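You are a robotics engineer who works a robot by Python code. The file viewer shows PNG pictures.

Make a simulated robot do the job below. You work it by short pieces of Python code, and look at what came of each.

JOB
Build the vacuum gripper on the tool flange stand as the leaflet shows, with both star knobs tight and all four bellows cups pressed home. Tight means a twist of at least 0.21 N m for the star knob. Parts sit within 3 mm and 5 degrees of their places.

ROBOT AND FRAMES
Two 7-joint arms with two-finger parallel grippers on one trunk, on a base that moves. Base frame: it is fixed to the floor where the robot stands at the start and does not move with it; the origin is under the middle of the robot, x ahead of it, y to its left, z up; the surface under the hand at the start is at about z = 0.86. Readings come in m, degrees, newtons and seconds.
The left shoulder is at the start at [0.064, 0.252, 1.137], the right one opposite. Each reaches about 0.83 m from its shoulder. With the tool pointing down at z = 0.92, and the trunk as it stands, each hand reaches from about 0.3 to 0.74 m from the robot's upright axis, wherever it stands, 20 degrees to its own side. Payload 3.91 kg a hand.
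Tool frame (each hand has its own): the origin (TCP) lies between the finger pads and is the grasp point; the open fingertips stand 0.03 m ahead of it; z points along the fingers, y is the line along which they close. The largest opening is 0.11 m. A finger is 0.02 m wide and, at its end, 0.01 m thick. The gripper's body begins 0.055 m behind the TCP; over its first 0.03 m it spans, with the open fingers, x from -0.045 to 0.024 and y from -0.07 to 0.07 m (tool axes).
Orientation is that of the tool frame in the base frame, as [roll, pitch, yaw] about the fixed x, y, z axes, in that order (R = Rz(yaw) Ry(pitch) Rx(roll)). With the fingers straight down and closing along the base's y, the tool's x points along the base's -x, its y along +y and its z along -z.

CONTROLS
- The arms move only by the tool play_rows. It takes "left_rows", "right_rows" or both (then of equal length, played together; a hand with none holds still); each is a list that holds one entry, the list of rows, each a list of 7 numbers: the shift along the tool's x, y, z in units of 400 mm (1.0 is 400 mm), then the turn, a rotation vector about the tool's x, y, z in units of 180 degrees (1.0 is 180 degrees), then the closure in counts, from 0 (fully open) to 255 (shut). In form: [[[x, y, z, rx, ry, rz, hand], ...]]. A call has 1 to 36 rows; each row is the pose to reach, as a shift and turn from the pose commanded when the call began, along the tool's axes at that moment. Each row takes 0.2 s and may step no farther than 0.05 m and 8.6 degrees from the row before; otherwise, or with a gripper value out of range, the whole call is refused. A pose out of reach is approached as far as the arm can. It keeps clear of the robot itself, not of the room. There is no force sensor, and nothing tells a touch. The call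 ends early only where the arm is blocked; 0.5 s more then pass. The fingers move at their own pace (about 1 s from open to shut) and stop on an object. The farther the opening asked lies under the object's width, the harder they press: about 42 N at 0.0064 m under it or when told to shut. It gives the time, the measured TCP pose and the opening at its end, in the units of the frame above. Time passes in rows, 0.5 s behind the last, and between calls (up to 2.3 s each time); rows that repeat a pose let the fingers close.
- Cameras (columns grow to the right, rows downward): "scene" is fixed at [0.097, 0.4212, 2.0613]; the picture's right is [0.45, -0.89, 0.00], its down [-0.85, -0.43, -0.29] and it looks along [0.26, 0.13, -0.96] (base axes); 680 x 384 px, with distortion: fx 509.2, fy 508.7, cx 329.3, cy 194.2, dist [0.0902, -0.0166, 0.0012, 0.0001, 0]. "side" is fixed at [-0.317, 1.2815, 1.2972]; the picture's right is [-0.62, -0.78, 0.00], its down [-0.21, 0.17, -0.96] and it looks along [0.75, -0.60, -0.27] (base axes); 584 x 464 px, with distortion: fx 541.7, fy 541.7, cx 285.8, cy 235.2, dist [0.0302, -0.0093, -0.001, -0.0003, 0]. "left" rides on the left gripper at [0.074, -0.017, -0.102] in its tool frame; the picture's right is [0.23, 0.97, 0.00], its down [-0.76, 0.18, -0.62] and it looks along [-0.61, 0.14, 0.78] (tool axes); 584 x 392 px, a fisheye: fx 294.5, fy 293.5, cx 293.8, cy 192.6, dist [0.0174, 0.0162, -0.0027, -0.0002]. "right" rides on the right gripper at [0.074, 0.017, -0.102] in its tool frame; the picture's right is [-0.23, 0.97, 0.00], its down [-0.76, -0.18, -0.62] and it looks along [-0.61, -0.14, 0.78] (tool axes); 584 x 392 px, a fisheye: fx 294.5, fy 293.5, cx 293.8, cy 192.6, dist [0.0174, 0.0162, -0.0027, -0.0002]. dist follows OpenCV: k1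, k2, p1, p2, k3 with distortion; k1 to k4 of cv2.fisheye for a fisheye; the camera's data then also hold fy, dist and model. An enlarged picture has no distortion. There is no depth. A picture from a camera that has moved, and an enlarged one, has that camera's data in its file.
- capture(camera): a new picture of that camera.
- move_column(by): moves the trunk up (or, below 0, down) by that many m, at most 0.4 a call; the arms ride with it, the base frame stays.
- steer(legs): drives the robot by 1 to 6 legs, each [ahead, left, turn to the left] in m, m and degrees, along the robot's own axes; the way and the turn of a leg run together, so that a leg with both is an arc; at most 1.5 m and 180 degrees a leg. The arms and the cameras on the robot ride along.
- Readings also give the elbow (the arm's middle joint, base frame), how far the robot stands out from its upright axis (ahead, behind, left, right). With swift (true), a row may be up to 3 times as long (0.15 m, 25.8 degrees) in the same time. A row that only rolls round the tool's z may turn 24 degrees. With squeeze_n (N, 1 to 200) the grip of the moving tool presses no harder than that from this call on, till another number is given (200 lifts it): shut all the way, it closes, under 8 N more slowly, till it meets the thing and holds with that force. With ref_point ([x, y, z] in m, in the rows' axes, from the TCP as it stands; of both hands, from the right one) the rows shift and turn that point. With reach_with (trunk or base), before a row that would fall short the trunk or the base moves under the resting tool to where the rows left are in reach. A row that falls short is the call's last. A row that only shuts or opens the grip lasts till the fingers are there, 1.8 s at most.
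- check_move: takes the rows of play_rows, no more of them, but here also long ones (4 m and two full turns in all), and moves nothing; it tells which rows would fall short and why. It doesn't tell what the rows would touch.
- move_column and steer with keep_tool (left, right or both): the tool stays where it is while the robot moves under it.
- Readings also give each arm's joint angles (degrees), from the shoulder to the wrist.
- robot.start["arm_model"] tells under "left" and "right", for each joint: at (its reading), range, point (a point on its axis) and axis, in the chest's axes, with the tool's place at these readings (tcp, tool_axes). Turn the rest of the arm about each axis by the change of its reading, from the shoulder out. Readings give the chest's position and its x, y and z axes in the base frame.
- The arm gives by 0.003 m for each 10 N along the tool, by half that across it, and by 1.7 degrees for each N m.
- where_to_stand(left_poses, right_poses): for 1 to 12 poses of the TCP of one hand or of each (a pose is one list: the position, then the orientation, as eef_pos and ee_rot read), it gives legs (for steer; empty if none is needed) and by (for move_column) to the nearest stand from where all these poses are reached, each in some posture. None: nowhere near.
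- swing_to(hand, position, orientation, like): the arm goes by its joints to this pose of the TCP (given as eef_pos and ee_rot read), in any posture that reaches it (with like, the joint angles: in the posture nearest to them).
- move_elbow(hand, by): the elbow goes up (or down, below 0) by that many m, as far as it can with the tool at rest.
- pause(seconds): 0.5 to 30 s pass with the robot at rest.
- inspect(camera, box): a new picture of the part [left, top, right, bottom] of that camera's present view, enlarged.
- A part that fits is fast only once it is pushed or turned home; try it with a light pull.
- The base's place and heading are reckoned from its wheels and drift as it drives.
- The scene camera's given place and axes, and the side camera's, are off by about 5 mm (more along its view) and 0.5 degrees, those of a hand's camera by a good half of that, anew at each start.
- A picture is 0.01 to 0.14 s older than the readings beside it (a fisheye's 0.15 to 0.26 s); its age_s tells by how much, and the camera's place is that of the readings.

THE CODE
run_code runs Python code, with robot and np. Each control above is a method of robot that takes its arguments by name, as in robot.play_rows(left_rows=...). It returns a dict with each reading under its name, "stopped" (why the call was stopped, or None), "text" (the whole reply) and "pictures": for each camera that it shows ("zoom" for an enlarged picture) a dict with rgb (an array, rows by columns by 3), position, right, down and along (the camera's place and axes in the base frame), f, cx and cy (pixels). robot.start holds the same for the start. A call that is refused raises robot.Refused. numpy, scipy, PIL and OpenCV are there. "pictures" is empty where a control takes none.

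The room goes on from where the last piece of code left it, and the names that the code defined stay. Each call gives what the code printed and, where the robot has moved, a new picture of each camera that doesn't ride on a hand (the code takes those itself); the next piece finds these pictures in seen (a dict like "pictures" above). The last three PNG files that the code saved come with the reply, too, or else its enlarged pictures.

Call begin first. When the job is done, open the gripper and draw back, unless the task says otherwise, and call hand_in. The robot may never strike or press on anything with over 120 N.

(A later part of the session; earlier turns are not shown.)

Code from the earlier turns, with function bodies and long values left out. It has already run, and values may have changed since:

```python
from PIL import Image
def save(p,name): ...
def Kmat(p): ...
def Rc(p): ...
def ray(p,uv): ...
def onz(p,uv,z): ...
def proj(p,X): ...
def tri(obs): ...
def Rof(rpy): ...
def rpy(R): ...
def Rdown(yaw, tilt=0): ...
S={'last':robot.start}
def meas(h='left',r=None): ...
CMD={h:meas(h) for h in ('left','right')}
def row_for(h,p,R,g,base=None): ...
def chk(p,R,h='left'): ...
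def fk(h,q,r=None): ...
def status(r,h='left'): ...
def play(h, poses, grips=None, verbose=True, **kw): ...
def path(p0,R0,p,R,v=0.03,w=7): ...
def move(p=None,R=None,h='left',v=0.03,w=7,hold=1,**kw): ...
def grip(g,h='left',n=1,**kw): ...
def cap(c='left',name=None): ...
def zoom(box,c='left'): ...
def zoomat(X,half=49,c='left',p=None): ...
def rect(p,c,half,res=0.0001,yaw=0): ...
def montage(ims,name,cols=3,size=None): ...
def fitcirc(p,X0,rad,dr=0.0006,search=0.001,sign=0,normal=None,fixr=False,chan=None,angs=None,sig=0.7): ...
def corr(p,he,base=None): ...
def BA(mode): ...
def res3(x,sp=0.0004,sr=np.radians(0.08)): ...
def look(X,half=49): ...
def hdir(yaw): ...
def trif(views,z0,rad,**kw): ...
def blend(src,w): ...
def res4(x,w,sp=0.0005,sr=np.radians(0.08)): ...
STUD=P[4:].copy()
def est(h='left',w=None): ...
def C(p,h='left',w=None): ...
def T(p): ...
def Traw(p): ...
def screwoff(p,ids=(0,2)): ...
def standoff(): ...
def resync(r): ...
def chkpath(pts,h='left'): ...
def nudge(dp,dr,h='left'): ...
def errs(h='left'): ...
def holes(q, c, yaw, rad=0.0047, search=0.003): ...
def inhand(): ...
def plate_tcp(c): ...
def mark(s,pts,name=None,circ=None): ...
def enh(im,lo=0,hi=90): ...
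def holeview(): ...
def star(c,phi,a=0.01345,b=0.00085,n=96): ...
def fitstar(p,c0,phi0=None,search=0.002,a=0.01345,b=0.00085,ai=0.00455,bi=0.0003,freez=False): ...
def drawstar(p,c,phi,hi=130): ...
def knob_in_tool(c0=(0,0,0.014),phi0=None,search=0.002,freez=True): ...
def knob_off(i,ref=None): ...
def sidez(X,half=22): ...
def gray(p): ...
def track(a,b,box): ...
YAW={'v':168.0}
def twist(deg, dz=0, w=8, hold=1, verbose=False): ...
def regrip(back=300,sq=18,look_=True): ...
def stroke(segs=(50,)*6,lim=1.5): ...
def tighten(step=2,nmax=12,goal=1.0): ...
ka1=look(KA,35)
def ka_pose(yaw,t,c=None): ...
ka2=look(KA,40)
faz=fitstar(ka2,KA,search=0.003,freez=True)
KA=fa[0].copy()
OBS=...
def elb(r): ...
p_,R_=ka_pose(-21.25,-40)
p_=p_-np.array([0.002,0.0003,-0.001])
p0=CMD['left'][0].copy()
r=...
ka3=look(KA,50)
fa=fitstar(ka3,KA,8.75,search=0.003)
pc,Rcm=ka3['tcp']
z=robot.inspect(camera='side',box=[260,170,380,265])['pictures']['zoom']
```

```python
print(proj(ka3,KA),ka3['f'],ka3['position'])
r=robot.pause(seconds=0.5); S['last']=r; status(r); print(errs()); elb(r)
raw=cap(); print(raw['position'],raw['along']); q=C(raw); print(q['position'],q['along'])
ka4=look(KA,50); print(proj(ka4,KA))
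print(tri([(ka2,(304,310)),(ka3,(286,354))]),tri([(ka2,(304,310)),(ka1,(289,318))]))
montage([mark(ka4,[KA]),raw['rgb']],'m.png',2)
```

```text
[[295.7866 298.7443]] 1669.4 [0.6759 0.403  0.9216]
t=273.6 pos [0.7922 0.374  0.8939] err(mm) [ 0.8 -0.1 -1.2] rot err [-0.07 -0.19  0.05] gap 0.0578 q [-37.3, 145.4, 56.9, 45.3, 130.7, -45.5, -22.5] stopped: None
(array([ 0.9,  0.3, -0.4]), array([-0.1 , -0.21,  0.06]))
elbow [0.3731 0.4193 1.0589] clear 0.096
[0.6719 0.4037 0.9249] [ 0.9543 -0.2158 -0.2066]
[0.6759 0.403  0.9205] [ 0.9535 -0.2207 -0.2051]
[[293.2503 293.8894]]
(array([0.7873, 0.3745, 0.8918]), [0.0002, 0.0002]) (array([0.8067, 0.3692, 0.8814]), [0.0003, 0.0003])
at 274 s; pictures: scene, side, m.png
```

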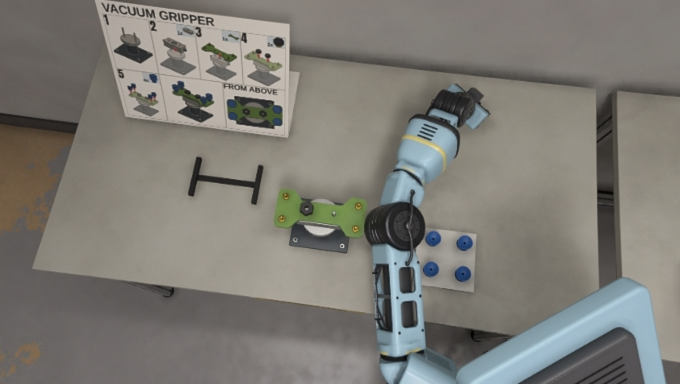

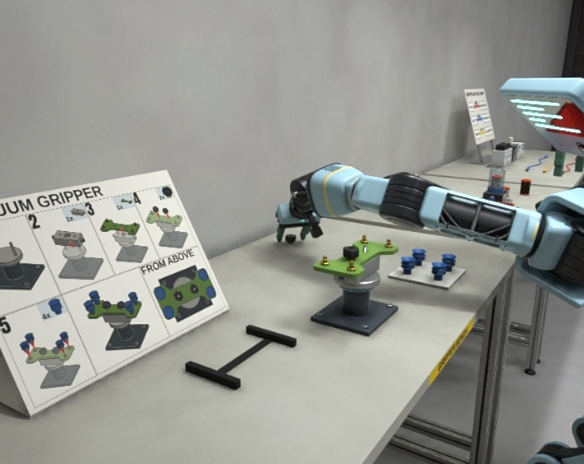

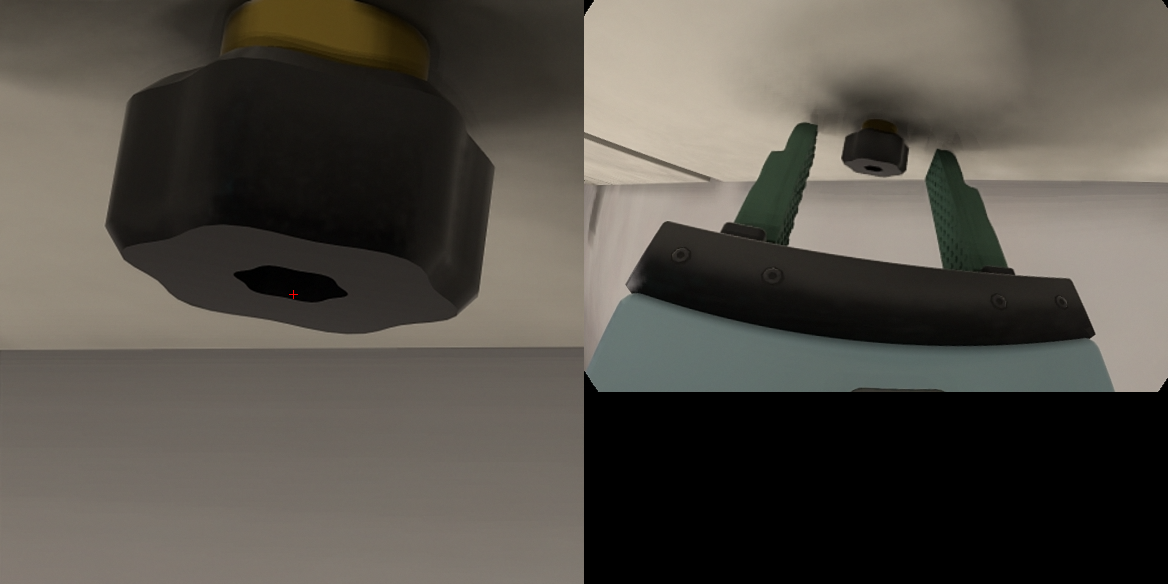

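```python
fa=fitstar(ka4,KA+[0,0,-0.0008],8.75,search=0.003); pc,Rcm=ka4['tcp']; print(fa,'head centre in tool',Rcm.T@(fa[0]-[0,0,0.004]-pc)*1e3)
r=grip(255,n=3,squeeze_n=25)
p0=CMD['left'][0].copy()
r=move(p0+[-0.006,0.002,0.012],v=0.006,hold=1); elb(r)
r=move(p0+[-0.03,0.005,0.04],v=0.01,hold=3); elb(r)
raw=cap(); pc,Rcm=est(); ka5=look(pc+Rcm@np.array([0,0,0.02]),50)
montage([ka5['rgb'],raw['rgb']],'m.png',2)
```

```text
(array([0.8059, 0.3692, 0.8812]), np.float64(9.043916609746937), np.float64(0.3489580294473201)) head centre in tool [ 0.0187  0.2252 23.0386]
t=275.5 pos [0.7922 0.374  0.8938] err(mm) [ 0.8 -0.1 -1.3] rot err [-0.07 -0.19  0.15] gap 0.0271 q [-37.3, 145.4, 56.9, 45.3, 130.7, -45.5, -22.5] stopped: None
t=276.5 pos [0.7861 0.3774 0.9069] err(mm) [ 0.7  1.3 -0.2] rot err [-0.07 -0.19  0.15] gap 0.0271 q [-35.0, 143.9, 56.1, 48.2, 129.8, -45.8, -20.9] stopped: None
elbow [0.3648 0.4276 1.0695] clear 0.096
t=278.0 pos [0.7621 0.3812 0.9349] err(mm) [ 0.7  2.1 -0.2] rot err [-0.14 -0.16  0.09] gap 0.0271 q [-28.5, 139.5, 53.6, 57.4, 126.9, -45.9, -16.2] stopped: None
elbow [0.3401 0.4506 1.0917] clear 0.101
at 278 s; pictures: scene, side, m.png
```

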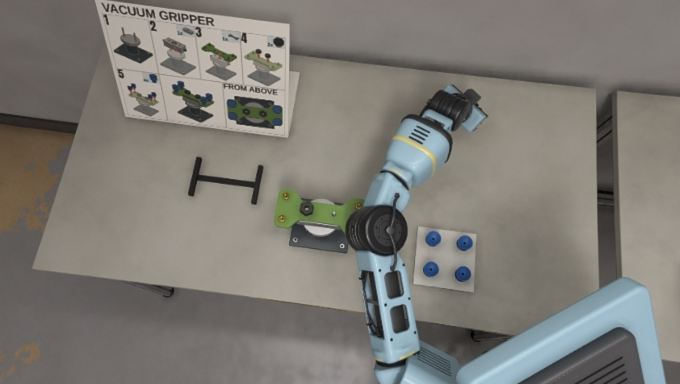

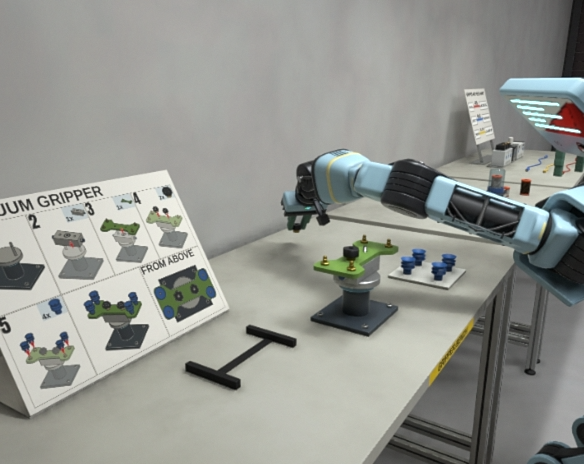

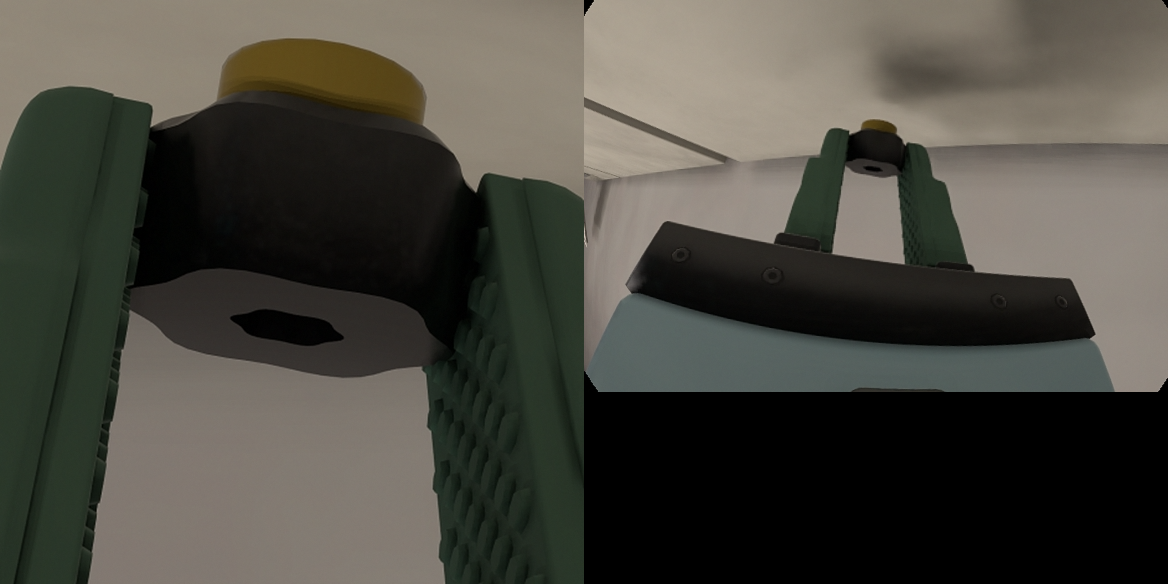

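```python
KH=np.array([0.0,0.0,0.023])  # point 4 mm under the knob's top, in the tool
r=robot.move_column(by=0.11); print(r['text']); S['last']=r
p,R=CMD['left']; CMD['left']=(p+[0,0,0.11],R); print(errs())
CMD['right']=est('right',{'fk':.5,'read':.5})
for c,yaw in [((0.65,0.32),5),((0.64,0.30),5)]:
    R_=Rdown(yaw,-40); p_=np.array([*c,0.8775])-R_@KH
    print(c,chkpath([(p_+[0.03,0,0.12],R_),(p_+[0,0,0.03],R_),(p_,R_),(p_+[0,0,0.05],R_),([*c,0.95],Rdown(yaw)),([*c,0.896],Rdown(yaw))]))
```

```text
time: 280.0
left_eef_pos: [0.7624, 0.3788, 1.0435]
left_ee_rot: [-179.9, 40.2, 158.7]
left_finger_gap: 0.0271
left_joint angles: [-40.9, 142.4, 63.7, 48.2, 122.4, -51.2, -18.3]
left_elbow: [0.3399, 0.4335, 1.1779]
right_eef_pos: [0.3631, -0.2495, 1.1902]
right_ee_rot: [-179.7, -0.4, 180.0]
right_finger_gap: 0.1101
right_joint angles: [154.8, 52.3, -78.9, 112.8, -52.0, 115.3, -108.6]
right_elbow: [0.2536, -0.4964, 1.2339]
trunk travel left (down, up): [-0.364, 0.15]
robot x, y, heading: [0.0005, -0.0008, -0.1]
stands out: [0.796, 0.303, 0.508, 0.568]
chest position: [0.054, 0.0007, 1.1087]
chest axes: [[0.8674, 0.0, -0.4977], [0.0, 1.0, -0.0001], [0.4977, 0.0001, 0.8674]]
(array([ 1. ,  0.4, -2. ]), array([-0.11, -0.1 , -0.05]))
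(0.65, 0.32) every row is in reach
(0.64, 0.3) every row is in reach
at 280 s; pictures: scene, side
```

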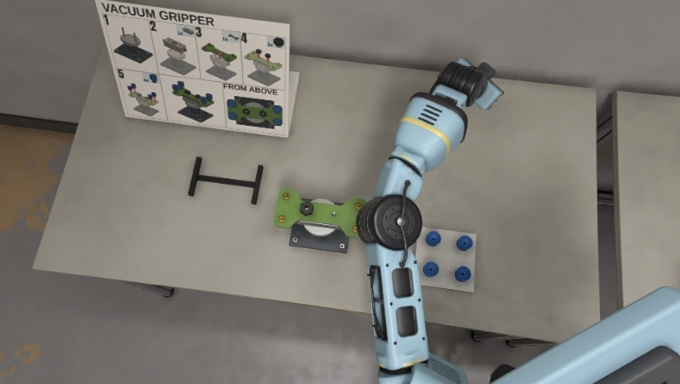

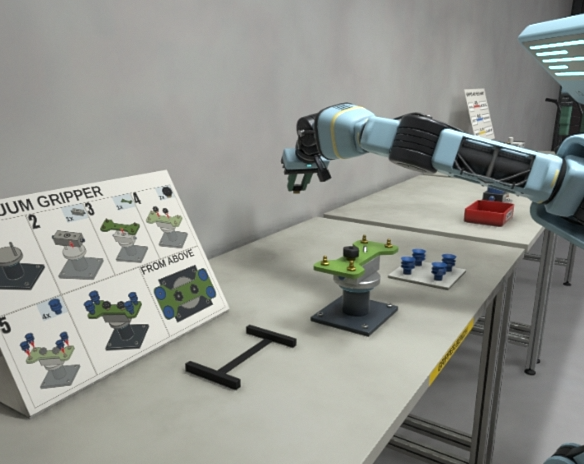

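```python
nudge([0.8,0.3,-1.5],[0,0,0])
c=(0.65,0.32); R_=Rdown(5,-40); p_=np.array([*c,0.8775])-R_@KH
for off in ([0.03,0,0.13],[0.01,0,0.08],[0,0,0.04],[0,0,0.012]):
    r=move(p_+off,R_,v=0.02,hold=2); print(errs())
    if elb(r)<0.10 or r['stopped']: break
```

```text
t=281.8 pos [0.6627 0.3207 1.0263] err(mm) [-2.6  2.   1.2] rot err [ 0.01 -0.1  -0.  ] gap 0.0271 q [-21.9, 136.9, 45.4, 94.0, 81.8, -47.3, 59.3] stopped: None
(array([-1.8,  1.8,  1.3]), array([ 0.02, -0.04, -0.  ]))
elbow [0.2855 0.4627 1.2453] clear 0.254
t=282.8 pos [0.6455 0.3188 0.9757] err(mm) [0.2 0.1 0.6] rot err [-0.07 -0.11 -0.16] gap 0.0271 q [-24.4, 135.1, 42.4, 100.2, 71.9, -44.3, 69.1] stopped: None
(array([ 0.1, -0.1,  0.7]), array([-0.08, -0.04, -0.13]))
elbow [0.2844 0.4729 1.2284] clear 0.237
t=283.9 pos [0.635  0.3179 0.9349] err(mm) [-0.3 -0.8 -0.2] rot err [-0.07 -0.11 -0.06] gap 0.0271 q [-28.0, 134.4, 41.1, 102.8, 63.6, -42.8, 76.4] stopped: None
(array([-0.2, -0.7,  0.3]), array([-0.03, -0.06, -0.06]))
elbow [0.2913 0.4783 1.2107] clear 0.218
t=284.9 pos [0.6348 0.3178 0.9088] err(mm) [-0.5 -0.9  1.7] rot err [ 0.01 -0.1  -0.  ] gap 0.0271 q [-31.5, 134.7, 40.8, 102.2, 59.0, -41.4, 80.0] stopped: None
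(array([-0.3, -0.1,  1.5]), array([ 0.01, -0.04, -0.02]))
elbow [0.3001 0.4725 1.2   ] clear 0.206
at 285 s; pictures: scene, side
```

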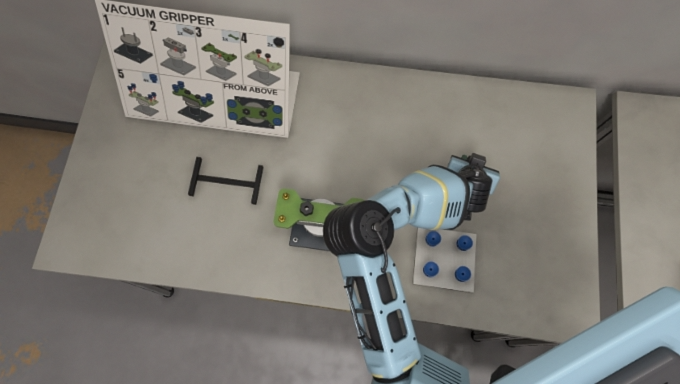

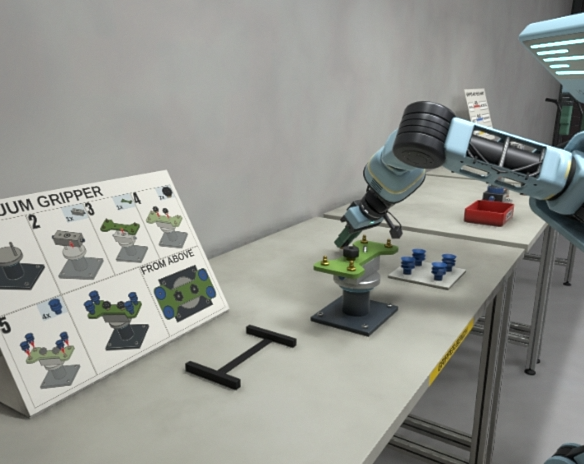

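```python
r=move(p_+[0,0,-0.0012],R_,v=0.003,hold=2); print(errs())
pc,Rcm=est(); ka6=look(pc+Rcm@np.array([0,0,0.02]),50)
grip(140,n=2)
KA2=np.array([*c,0.8817])
r=move(p_+[0,0,0.05],R_,v=0.012,hold=0)
r=move([c[0]-0.01,c[1],0.94],Rdown(5),hold=3); elb(r)
k1=look(KA2,40); fa=fitstar(k1,KA2,search=0.004); print(fa)
montage([ka6['rgb'],drawstar(k1,*fa[:2])],'m.png',2)
```

```text
t=286.4 pos [0.6357 0.3198 0.8955] err(mm) [0.4 1.1 1.6] rot err [ 0.01 -0.1  -0.  ] gap 0.0271 q [-33.3, 134.9, 40.9, 101.8, 56.8, -40.8, 81.7] stopped: None
(array([0.3, 0.6, 1.7]), array([-0.02, -0.05, -0.06]))
t=287.4 pos [0.6357 0.3198 0.8955] err(mm) [0.4 1.1 1.6] rot err [ 0.01 -0.1  -0.  ] gap 0.0499 q [-33.3, 134.9, 40.9, 101.8, 56.8, -40.8, 81.7] stopped: None
t=288.9 pos [0.6339 0.3185 0.9467] err(mm) [-1.4 -0.2  1.6] rot err [-0.07 -0.11 -0.06] gap 0.0499 q [-26.4, 133.8, 41.6, 103.2, 65.7, -43.8, 74.3] stopped: None
t=290.7 pos [0.6398 0.3205 0.9416] err(mm) [-0.2  0.5  1.6] rot err [-0.08 -0.21 -0.1 ] gap 0.0499 q [-41.4, 146.1, 57.7, 64.5, 113.8, -78.2, 28.6] stopped: None
elbow [0.3493 0.4171 1.1822] clear 0.196
(array([0.65  , 0.3205, 0.8817]), np.float64(35.0711286058464), np.float64(0.2317180704755385))
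at 291 s; pictures: scene, side, m.png
```

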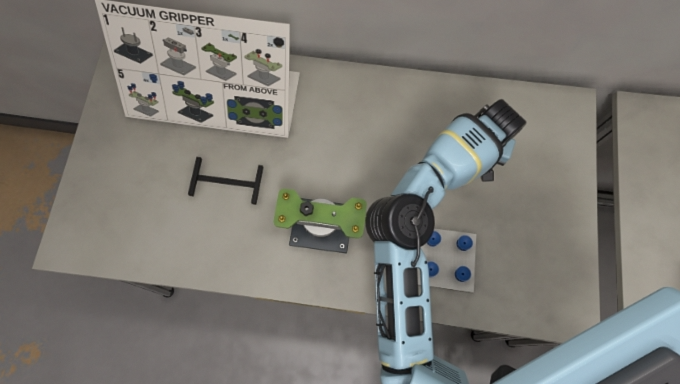

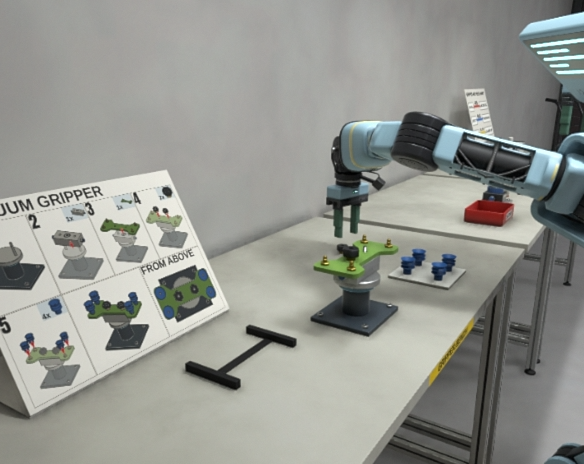

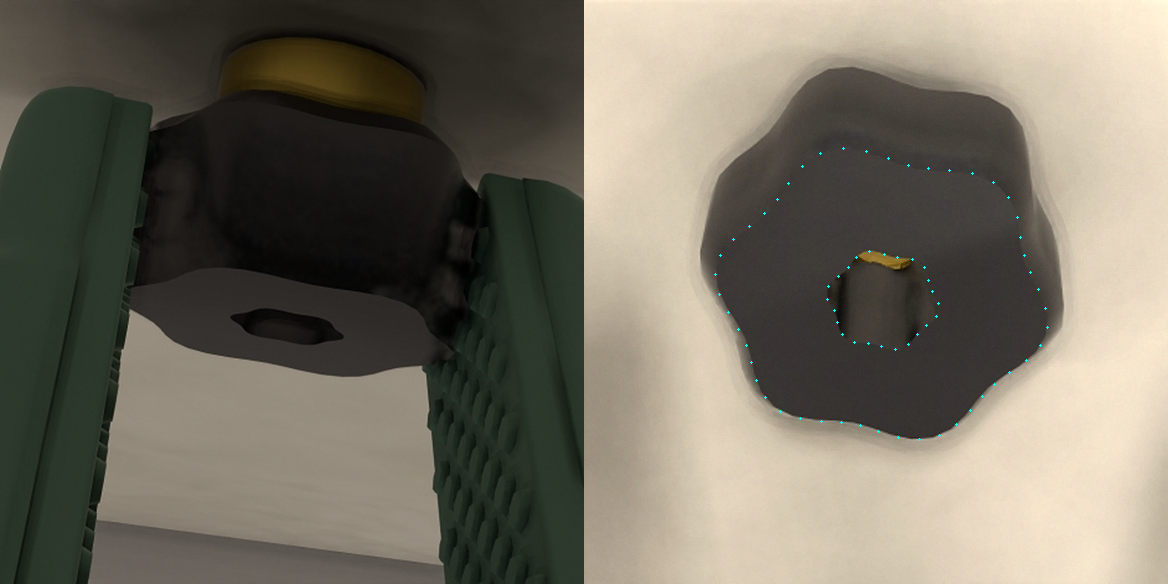

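```python
nudge([0,0.4,1.2],[0,-0.08,0])
KA2=fa[0]; print(chk([KA2[0],KA2[1],0.896],Rdown(5)))
r=move([KA2[0],KA2[1],0.92],Rdown(5),v=0.008,hold=1)
r=move([KA2[0],KA2[1],0.896],Rdown(5),v=0.005,hold=4); print(errs())
kt,dphi,q,f=knob_in_tool()
if np.linalg.norm(kt-[0,0,0.014])>0.0004:
    r=move(CMD['left'][0]+CMD['left'][1]@(kt-[0,0,0.014]),hold=4); kt,dphi,q,f=knob_in_tool()
Image.fromarray(drawstar(q,*f[:2])).save('m.png')
```

```text
every row is in reach
t=291.8 pos [0.6486 0.3205 0.9202] err(mm) [-1.4  0.   0.2] rot err [-0.01  0.1   0.  ] gap 0.0499 q [-45.9, 146.9, 62.5, 60.6, 110.3, -79.5, 27.7] stopped: None
t=293.7 pos [0.6495 0.3212 0.8964] err(mm) [-0.5  0.7  0.4] rot err [-0.01  0.1   0.  ] gap 0.0499 q [-48.0, 147.0, 61.9, 60.6, 109.8, -77.1, 27.8] stopped: None
(array([-0.6, -0.1,  0.8]), array([0.04, 0.15, 0.  ]))
knob top in tool mm [-0.61 -0.09 15.62] world [0.6502 0.3204 0.8809] lobe-yaw 29.7 score 0.251
t=294.8 pos [0.6502 0.3217 0.895 ] err(mm) [-0.4  1.2  0.6] rot err [-0.02  0.2   0.  ] gap 0.0499 q [-48.7, 147.1, 62.6, 60.1, 109.3, -77.2, 27.7] stopped: None
knob top in tool mm [ 0.33 -0.35 13.13] world [0.6501 0.3201 0.8817] lobe-yaw 29.7 score 0.254
at 295 s; pictures: scene, side, m.png
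```

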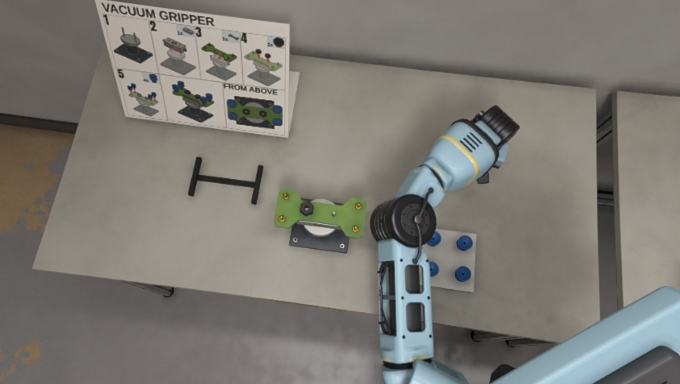

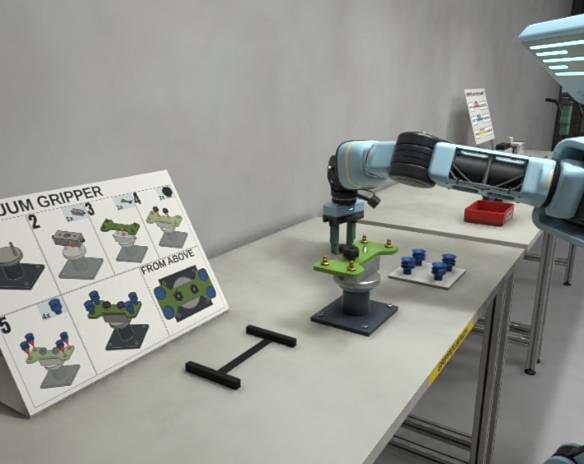

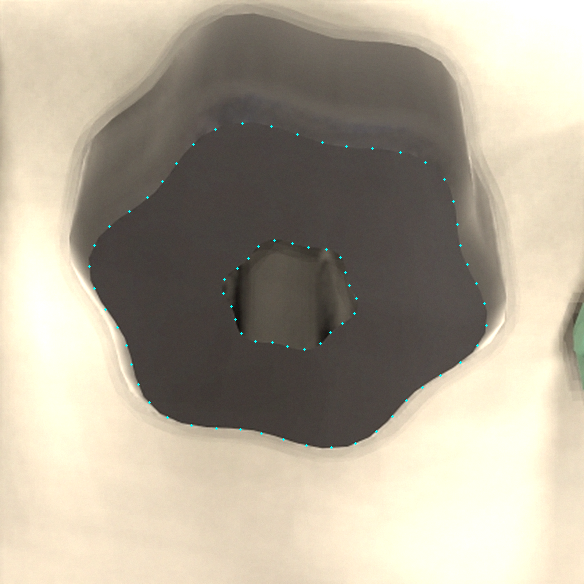

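```python
r=move(CMD['left'][0]+CMD['left'][1]@np.array([0.0002,-0.0002,-0.0004]),hold=1)
grip(255,n=3,squeeze_n=30)
move(CMD['left'][0]+[-0.005,0,0.03],v=0.008,hold=2)
kt,dphi,q,f=knob_in_tool()
move([0.58,0.38,1.075],Rdown(15),hold=0); move([0.45,0.5,1.09],Rdown(60),hold=0)
r=move([STUD[1][0],STUD[1][1],1.075],Rdown(110),hold=0)
r=move([STUD[1][0],STUD[1][1],1.068],Rdown(160),hold=3); print(errs(),r['text'].split('\n')[11])
kt,dphi,q,f=knob_in_tool(); KT=kt.copy()
p=C(cap()); save(p,'l.png')
s=look(STUD[1],30); c=fitcirc(s,STUD[1],0.0029,0.0003,0.003,fixr=True); print('stud',(c[0]-STUD[1])*1e3,c[2])
s2=look([*STUD[0][:2],1.0042],45); f0=fitstar(s2,[*STUD[0][:2],1.0042],search=0.003); print('knob0',(f0[0]-[*STUD[0][:2],1.0042])*1e3,f0[1:])
montage([mark(s,STUD[1:],circ=[(c[0],c[1])]),drawstar(s2,*f0[:2])],'m.png',2)
```

```text
t=295.3 pos [0.6501 0.3218 0.8952] err(mm) [-0.3  1.6  0.4] rot err [-0.01  0.1   0.  ] gap 0.0499 q [-48.7, 147.1, 62.6, 60.2, 109.3, -77.2, 27.7] stopped: None
t=297.1 pos [0.6501 0.3219 0.8953] err(mm) [-0.3  1.7  0.5] rot err [-0.01  0.1   0.  ] gap 0.0271 q [-48.6, 147.0, 62.6, 60.2, 109.3, -77.2, 27.7] stopped: None
t=298.4 pos [0.6445 0.3211 0.9242] err(mm) [-0.9  0.9 -0.6] rot err [-0.01  0.1   0.  ] gap 0.0271 q [-45.3, 146.0, 62.7, 62.3, 110.0, -79.7, 28.6] stopped: None
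knob top in tool mm [ 0.23  0.   14.12] world [0.6449 0.3201 0.9107] lobe-yaw -29.8 score 0.307
t=300.1 pos [0.5798 0.3812 1.0767] err(mm) [-0.2  1.2  1.7] rot err [-0.05  0.19  0.3 ] gap 0.0271 q [-28.3, 133.8, 65.8, 72.6, 110.7, -96.5, 38.1] stopped: None
t=301.9 pos [0.4473 0.4984 1.0906] err(mm) [-2.7 -1.6  0.6] rot err [ 0.4  -0.11  0.  ] gap 0.0271 q [-9.8, 107.2, 58.5, 93.0, 104.5, -106.5, 78.3] stopped: None
t=304.9 pos [0.3585 0.5493 1.0766] err(mm) [-1.  -0.8  1.6] rot err [0.15 0.16 0.3 ] gap 0.0271 q [62.4, 95.4, -6.8, 102.7, 100.8, -114.0, 123.3] stopped: None
t=307.2 pos [0.3581 0.5503 1.0686] err(mm) [-1.4  0.2  0.6] rot err [0.03 0.09 0.1 ] gap 0.0271 q [50.2, 115.3, -14.3, 103.6, 114.8, -91.9, 166.4] stopped: None
(array([-1.5,  0.1,  0.6]), array([0.03, 0.12, 0.09])) left joints allow a turn about the tool's z of: [340.0, -30.0]
knob top in tool mm [ 0.57 -0.08 13.63] world [0.3592 0.55   1.0547] lobe-yaw 29.9 score 0.319
stud [0.4118 0.6612 0.    ] 9.606113066330591
knob0 [0.8323 0.402  0.    ] (np.float64(15.772204847278038), np.float64(0.32979626217526903))
at 307 s; pictures: scene, side, l.png, m.png
```

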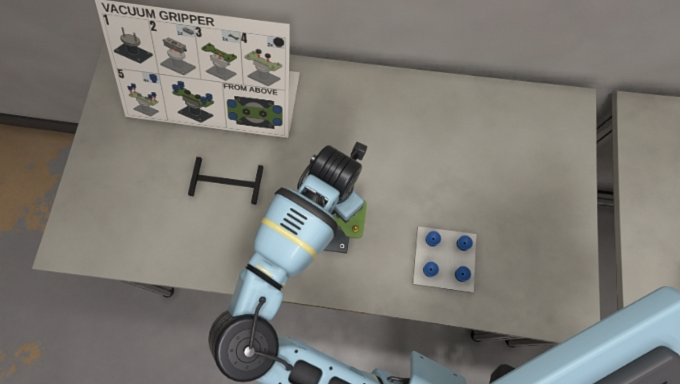

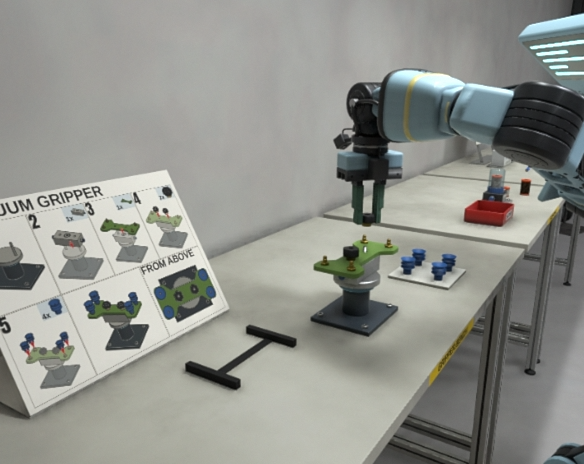

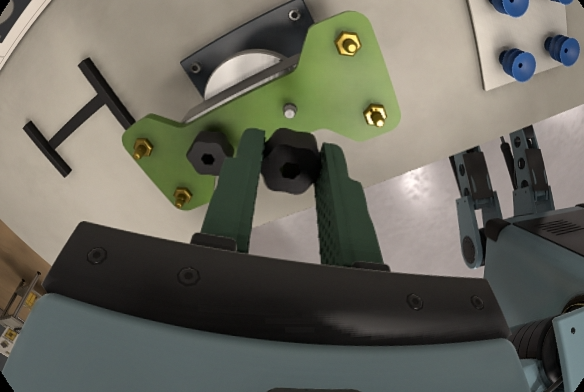

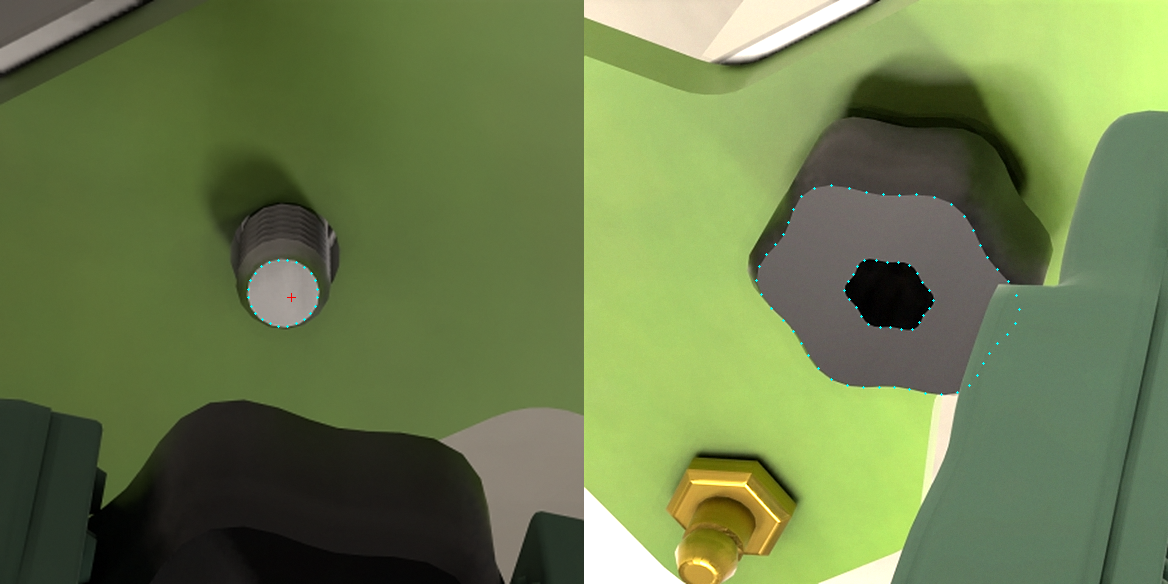

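```python
KT=np.array([0.0004,-0.00004,0.0139]); nudge([-1.2,0,0.6],[0,0.1,0])
YAW['v']=150.0; Rk=Rdown(150)
tgt=STUD[1]+[0.0004,0.00066,0]
r=move(tgt+[0,0,0.003]-Rk@(KT+[0,0,0.022]),Rk,v=0.008,hold=3); print(errs())
def knob_off2():
    k0=np.array([*STUD[0][:2],1.0042]); s2=look(k0,50); f0=fitstar(s2,k0,15.8,search=0.002); d=f0[0]-k0-[0.0004,-0.00026,0]
    pc,Rcm=s2['tcp']; e=pc+Rcm@(KT+[0,0,0.022])-(STUD[1]+d); print('ref off',np.round(d*1e3,2),f0[1:],'knob bottom - stud tip',np.round(e*1e3,2)); return e,drawstar(s2,*f0[:2])
e,im=knob_off2()
z=sidez(STUD[1]+[0,0,0.004],30)
montage([im,z['rgb']],'m.png',2)
```

```text
t=308.9 pos [0.3602 0.5504 1.0308] err(mm) [ 0.6 -0.5 -0.1] rot err [-0.  0.  0.] gap 0.0271 q [52.6, 112.2, -19.8, 106.2, 110.8, -88.5, 157.8] stopped: None
(array([ 0.6, -0.4, -0.2]), array([ 0.01, -0.04,  0.  ]))
ref off [-0.55  0.48  0.  ] (np.float64(15.821375825371339), np.float64(0.15915519675874057)) knob bottom - stud tip [ 1.35 -0.03  2.89]
at 309 s; pictures: scene, side, m.png
```

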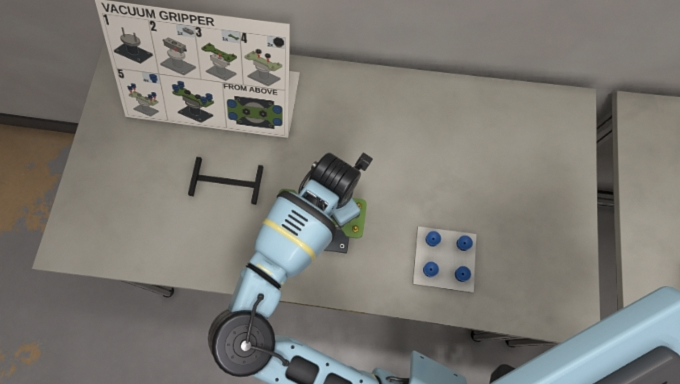

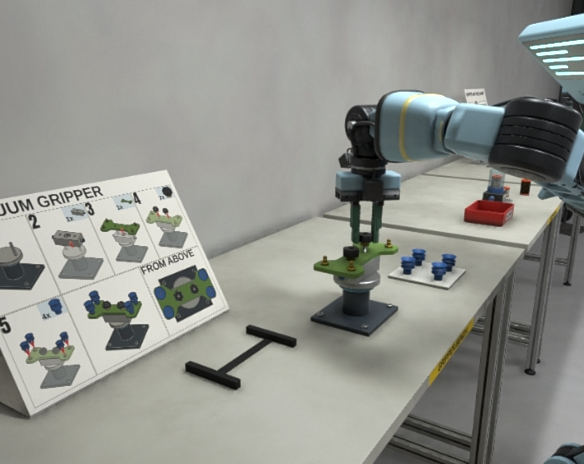

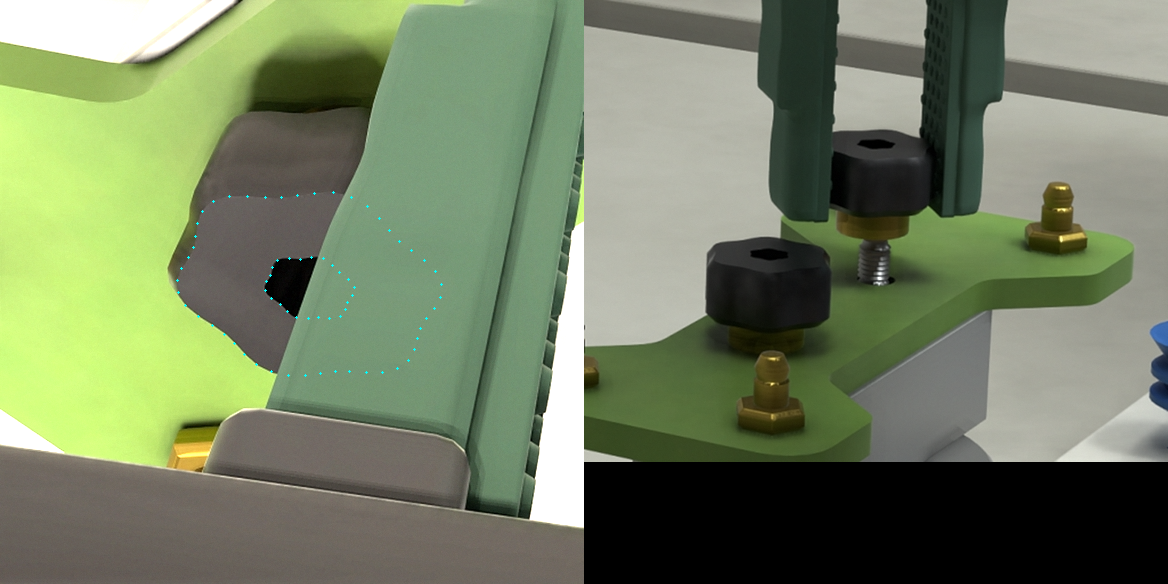

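```python
r=move(CMD['left'][0]-[0.0012,0.0003,0],hold=3); e,im=knob_off2()
z0=sidez(STUD[1]+[0,0,0.004],30); sc_px=-(proj(z0,STUD[1]+[0,0,0.001])-proj(z0,STUD[1]))[0][1]
base=CMD['left'][0].copy()
if np.linalg.norm(e[:2])<0.0009:
    base-=np.array([e[0],e[1],0])*0.5
    for dz in (2.5,4.5,6.5,8,9.3):
        r=move(base-[0,0,dz*1e-3],hold=2,v=0.001,verbose=False); z=sidez(STUD[1]+[0,0,0.004],30)
        d,v=track(z0,z,(255,120,340,200)); d2,v2=track(z0,z,(170,60,245,120)); print(dz,'knob moved',np.round(d/sc_px,2),'finger',np.round(d2/sc_px,2),errs())
        if dz-d[1]/sc_px>1.1: break
montage([z0['rgb'],z['rgb']],'m.png',2)
```

```text
t=309.8 pos [0.3591 0.5493 1.0303] err(mm) [ 0.7 -1.3 -0.6] rot err [-0.  0.  0.] gap 0.0271 q [52.9, 112.3, -20.1, 106.4, 110.9, -88.4, 157.9] stopped: None
ref off [-0.66  0.16  0.  ] (np.float64(15.543790612366006), np.float64(0.17256073160310578)) knob bottom - stud tip [ 0.45 -0.35  2.73]
2.5 knob moved [-0.31  2.67] finger [-0.24  2.74] (array([ 1.2, -0.2, -0.8]), array([0.01, 0.03, 0.01]))
4.5 knob moved [-0.42  4.89] finger [-0.42  4.85] (array([ 0.5,  0.2, -0.3]), array([ 0.02, -0.02, -0.01]))
6.5 knob moved [-0.58  7.54] finger [-0.48  7.6 ] (array([ 0.9, -0.3, -1.2]), array([-0.07, -0.05, -0.04]))
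8 knob moved [-0.55  7.54] finger [-0.36  7.78] (array([ 1. , -0.4,  0.4]), array([-0.04, -0.13, -0.03]))
9.3 knob moved [-0.55  7.54] finger [-0.34  7.76] (array([ 0.9, -0.4,  2. ]), array([ 0.02, -0.16, -0.01]))
at 315 s; pictures: scene, side, m.png
```

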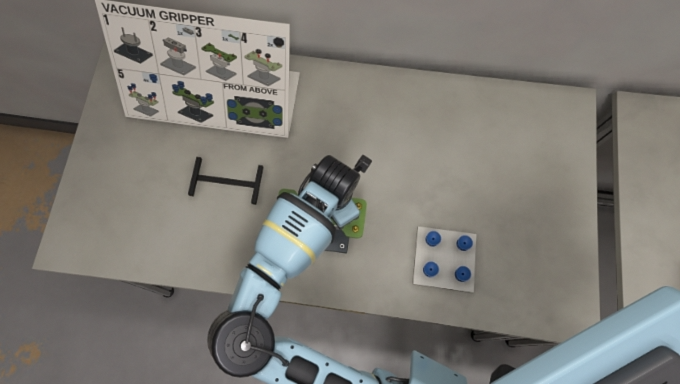

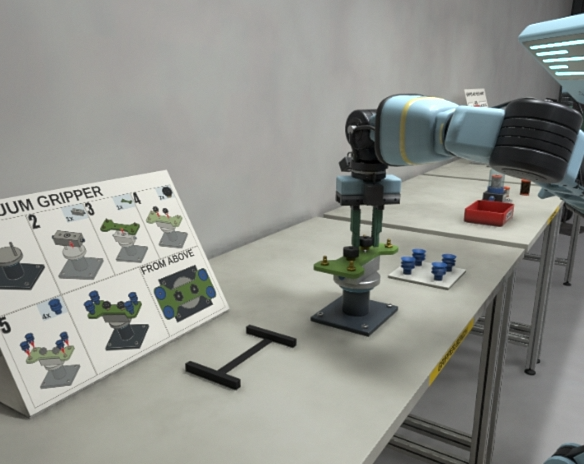

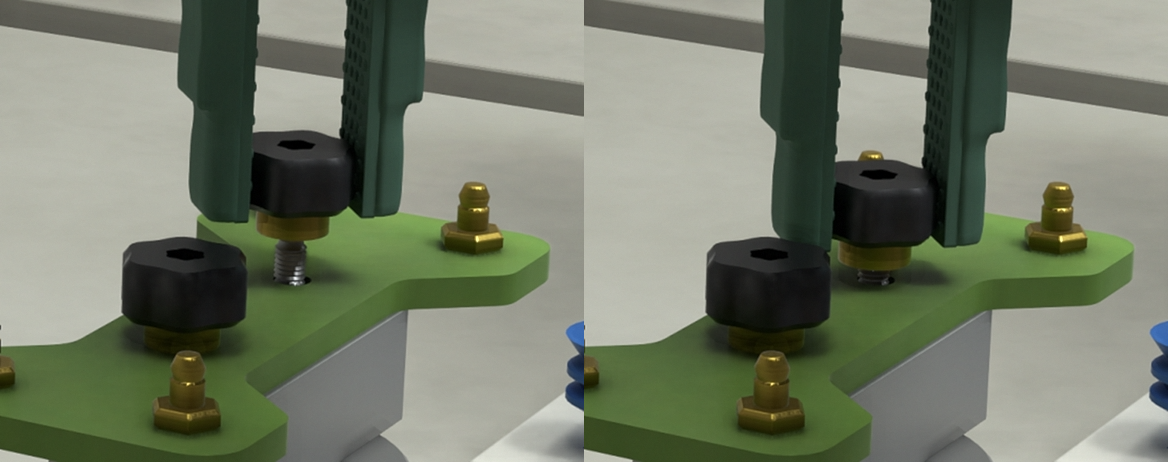

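```python
def stroke(segs,lim=2.0,tq=0.45):
    for a in segs:
        r=twist(a,0.00125*a/360,hold=2); e=errs(); print('yaw',round(YAW['v'],1),'cmd z %.4f'%CMD['left'][0][2],e,'q7',r['left_joint angles'][6],'gap',r['left_finger_gap'],r['stopped'],end=' | ')
        kt,dphi,q,f=knob_in_tool(KT,search=0.0009); S['q']=(q,f)
        if abs(dphi%60-30)>lim or r['stopped'] or e[1][2]>tq: return True
    return False
move(CMD['left'][0]+[0,0,0.0004],verbose=False)
ims=[]
stop=stroke((150,150))
for k in range(3):
    if stop: print('stop'); break
    regrip(sq=25); ims.append(sidez(STUD[1]+[0,0,0.004],30)['rgb'])
    stop=stroke((150,150) if k<2 else (100,100,100))
montage(ims,'m.png',3)
```

```text
yaw 0.0 cmd z 1.0215 (array([ 1.4, -0.1,  0.9]), array([-0.19, -0.13,  0.36])) q7 11.1 gap 0.0271 None | knob top in tool mm [ 0.24  0.01 14.28] world [0.3588 0.5507 1.0077] lobe-yaw -29.7 score 0.332
yaw -150.0 cmd z 1.0209 (array([ 0.6, -1.3,  0.6]), array([-0.11,  0.04,  0.18])) q7 -138.2 gap 0.0271 None | knob top in tool mm [ 0.55  0.05 13.68] world [0.359  0.5502 1.0076] lobe-yaw -29.6 score 0.310
knob top in tool mm [ 0.73 -0.08 13.81] world [0.3596 0.5501 1.0085] lobe-yaw -29.6 score 0.330
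knob top in tool mm [ 0.9   0.06 13.64] world [0.3599 0.5495 1.0085] lobe-yaw -30.0 score 0.331
yaw 0.0 cmd z 1.0208 (array([ 1.2, -1. ,  1.3]), array([0.09, 0.02, 0.  ])) q7 10.9 gap 0.027 None | knob top in tool mm [-0.13 -0.03 13.9 ] world [0.3597 0.5499 1.0077] lobe-yaw 30.0 score 0.333
yaw -150.0 cmd z 1.0203 (array([ 0.3, -0.7,  1.5]), array([ 0.04, -0.08,  0.01])) q7 -138.5 gap 0.027 None | knob top in tool mm [-0.14  0.04 13.91] world [0.3589 0.55   1.0073] lobe-yaw -29.7 score 0.302
knob top in tool mm [ 0.73  0.06 14.27] world [0.3595 0.55   1.0072] lobe-yaw 29.7 score 0.329
knob top in tool mm [-1.01 -0.02 13.8 ] world [0.3591 0.5503 1.0074] lobe-yaw 29.8 score 0.335
yaw 0.0 cmd z 1.0197 (array([-1.5, -0.4,  1.6]), array([ 0.08,  0.09, -0.07])) q7 11.0 gap 0.0269 None | knob top in tool mm [-0.7  -0.02 14.39] world [0.3592 0.5498 1.0063] lobe-yaw 29.9 score 0.331
yaw -150.0 cmd z 1.0192 (array([0.5, 0.3, 1.6]), array([ 0.04, -0.06,  0.09])) q7 -138.3 gap 0.0269 None | knob top in tool mm [-0.6   0.06 14.19] world [0.3592 0.5499 1.006 ] lobe-yaw -29.8 score 0.312
knob top in tool mm [-0.02  0.03 14.03] world [0.3597 0.5502 1.0063] lobe-yaw 29.4 score 0.332
yaw 50.0 cmd z 1.0191 (array([-0. ,  0.2,  0.7]), array([-0.14, -0.02,  0.16])) q7 60.6 gap 0.027 None | knob top in tool mm [-0.08 -0.09 14.02] world [0.3595 0.5502 1.0055] lobe-yaw 29.7 score 0.321
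yaw -50.0 cmd z 1.0188 (array([0.1, 0.4, 1. ]), array([0.02, 0.13, 0.18])) q7 -38.4 gap 0.027 None | knob top in tool mm [-0.26  0.02 14.31] world [0.3596 0.5501 1.0051] lobe-yaw 29.9 score 0.325
yaw -150.0 cmd z 1.0185 (array([ 0.4, -1. ,  0.9]), array([ 0.13,  0.04, -0.05])) q7 -138.2 gap 0.027 None | knob top in tool mm [ 0.05 -0.01 13.86] world [0.3597 0.5495 1.0051] lobe-yaw 29.9 score 0.302
at 373 s; pictures: scene, side, m.png
```

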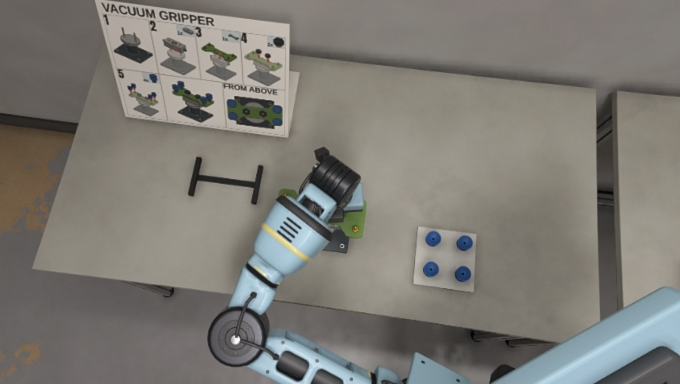

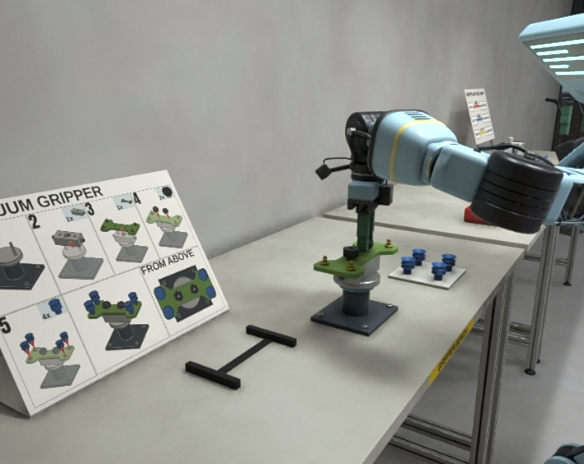

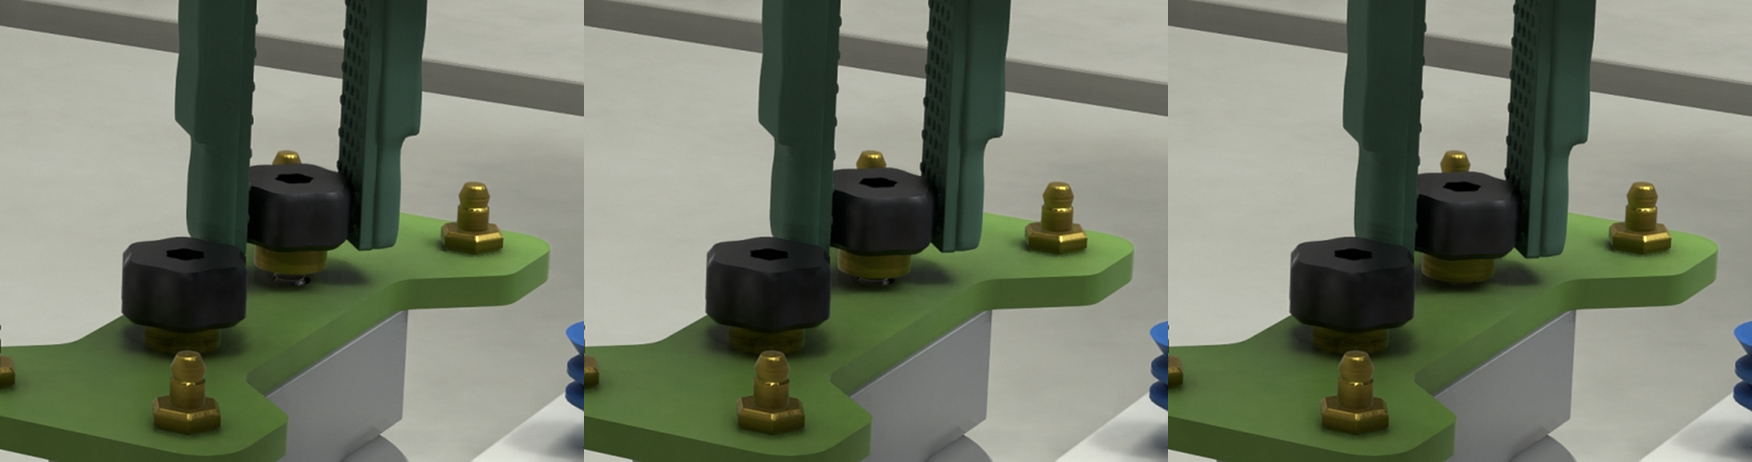

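```python
regrip(sq=30)
stop=stroke((60,60,30,30,30,30,30,30),tq=0.4); print(stop)
```

```text
knob top in tool mm [ 0.37 -0.14 13.95] world [0.3596 0.5498 1.0054] lobe-yaw 29.5 score 0.331
yaw 90.0 cmd z 1.0185 (array([-0.3, -0.7,  0.6]), array([-0.1 , -0.  , -0.15])) q7 99.9 gap 0.0269 None | knob top in tool mm [-0.16 -0.11 13.92] world [0.3593 0.5498 1.005 ] lobe-yaw 29.7 score 0.313
yaw 30.0 cmd z 1.0183 (array([-0.6, -0.6,  0.5]), array([-0.1 ,  0.04, -0.17])) q7 40.7 gap 0.0269 None | knob top in tool mm [-0.27 -0.09 14.07] world [0.3593 0.5497 1.0046] lobe-yaw 29.8 score 0.325
yaw 0.0 cmd z 1.0182 (array([-0.3, -0.1,  0.6]), array([ 0.03,  0.06, -0.18])) q7 10.9 gap 0.0269 None | knob top in tool mm [-0.32 -0.02 14.2 ] world [0.3596 0.55   1.0044] lobe-yaw -30.0 score 0.331
yaw -30.0 cmd z 1.0181 (array([ 0. , -0.1,  0.8]), array([0.04, 0.09, 0.06])) q7 -18.7 gap 0.0269 None | knob top in tool mm [-0.17 -0.06 13.96] world [0.3595 0.5499 1.0046] lobe-yaw 29.9 score 0.340
yaw -60.0 cmd z 1.0180 (array([0.3, 0. , 0.9]), array([ 0.04, -0.05,  0.14])) q7 -48.5 gap 0.0269 None | knob top in tool mm [-0.26 -0.05 14.08] world [0.3597 0.5498 1.0045] lobe-yaw 29.8 score 0.307
yaw -90.0 cmd z 1.0179 (array([0.3, 0.4, 0.7]), array([0.15, 0.03, 0.2 ])) q7 -78.4 gap 0.0269 None | knob top in tool mm [-0.37 -0.04 14.29] world [0.3595 0.5499 1.0041] lobe-yaw 29.7 score 0.301
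yaw -120.0 cmd z 1.0178 (array([0.8, 0.2, 0.4]), array([ 0.12, -0.09,  0.41])) q7 -108.1 gap 0.0269 None | knob top in tool mm [-0.32 -0.07 14.17] world [0.3597 0.55   1.0039] lobe-yaw 29.7 score 0.311
True
at 391 s; pictures: scene, side, 712_zoom.png, 715_zoom.png, 718_zoom.png
```

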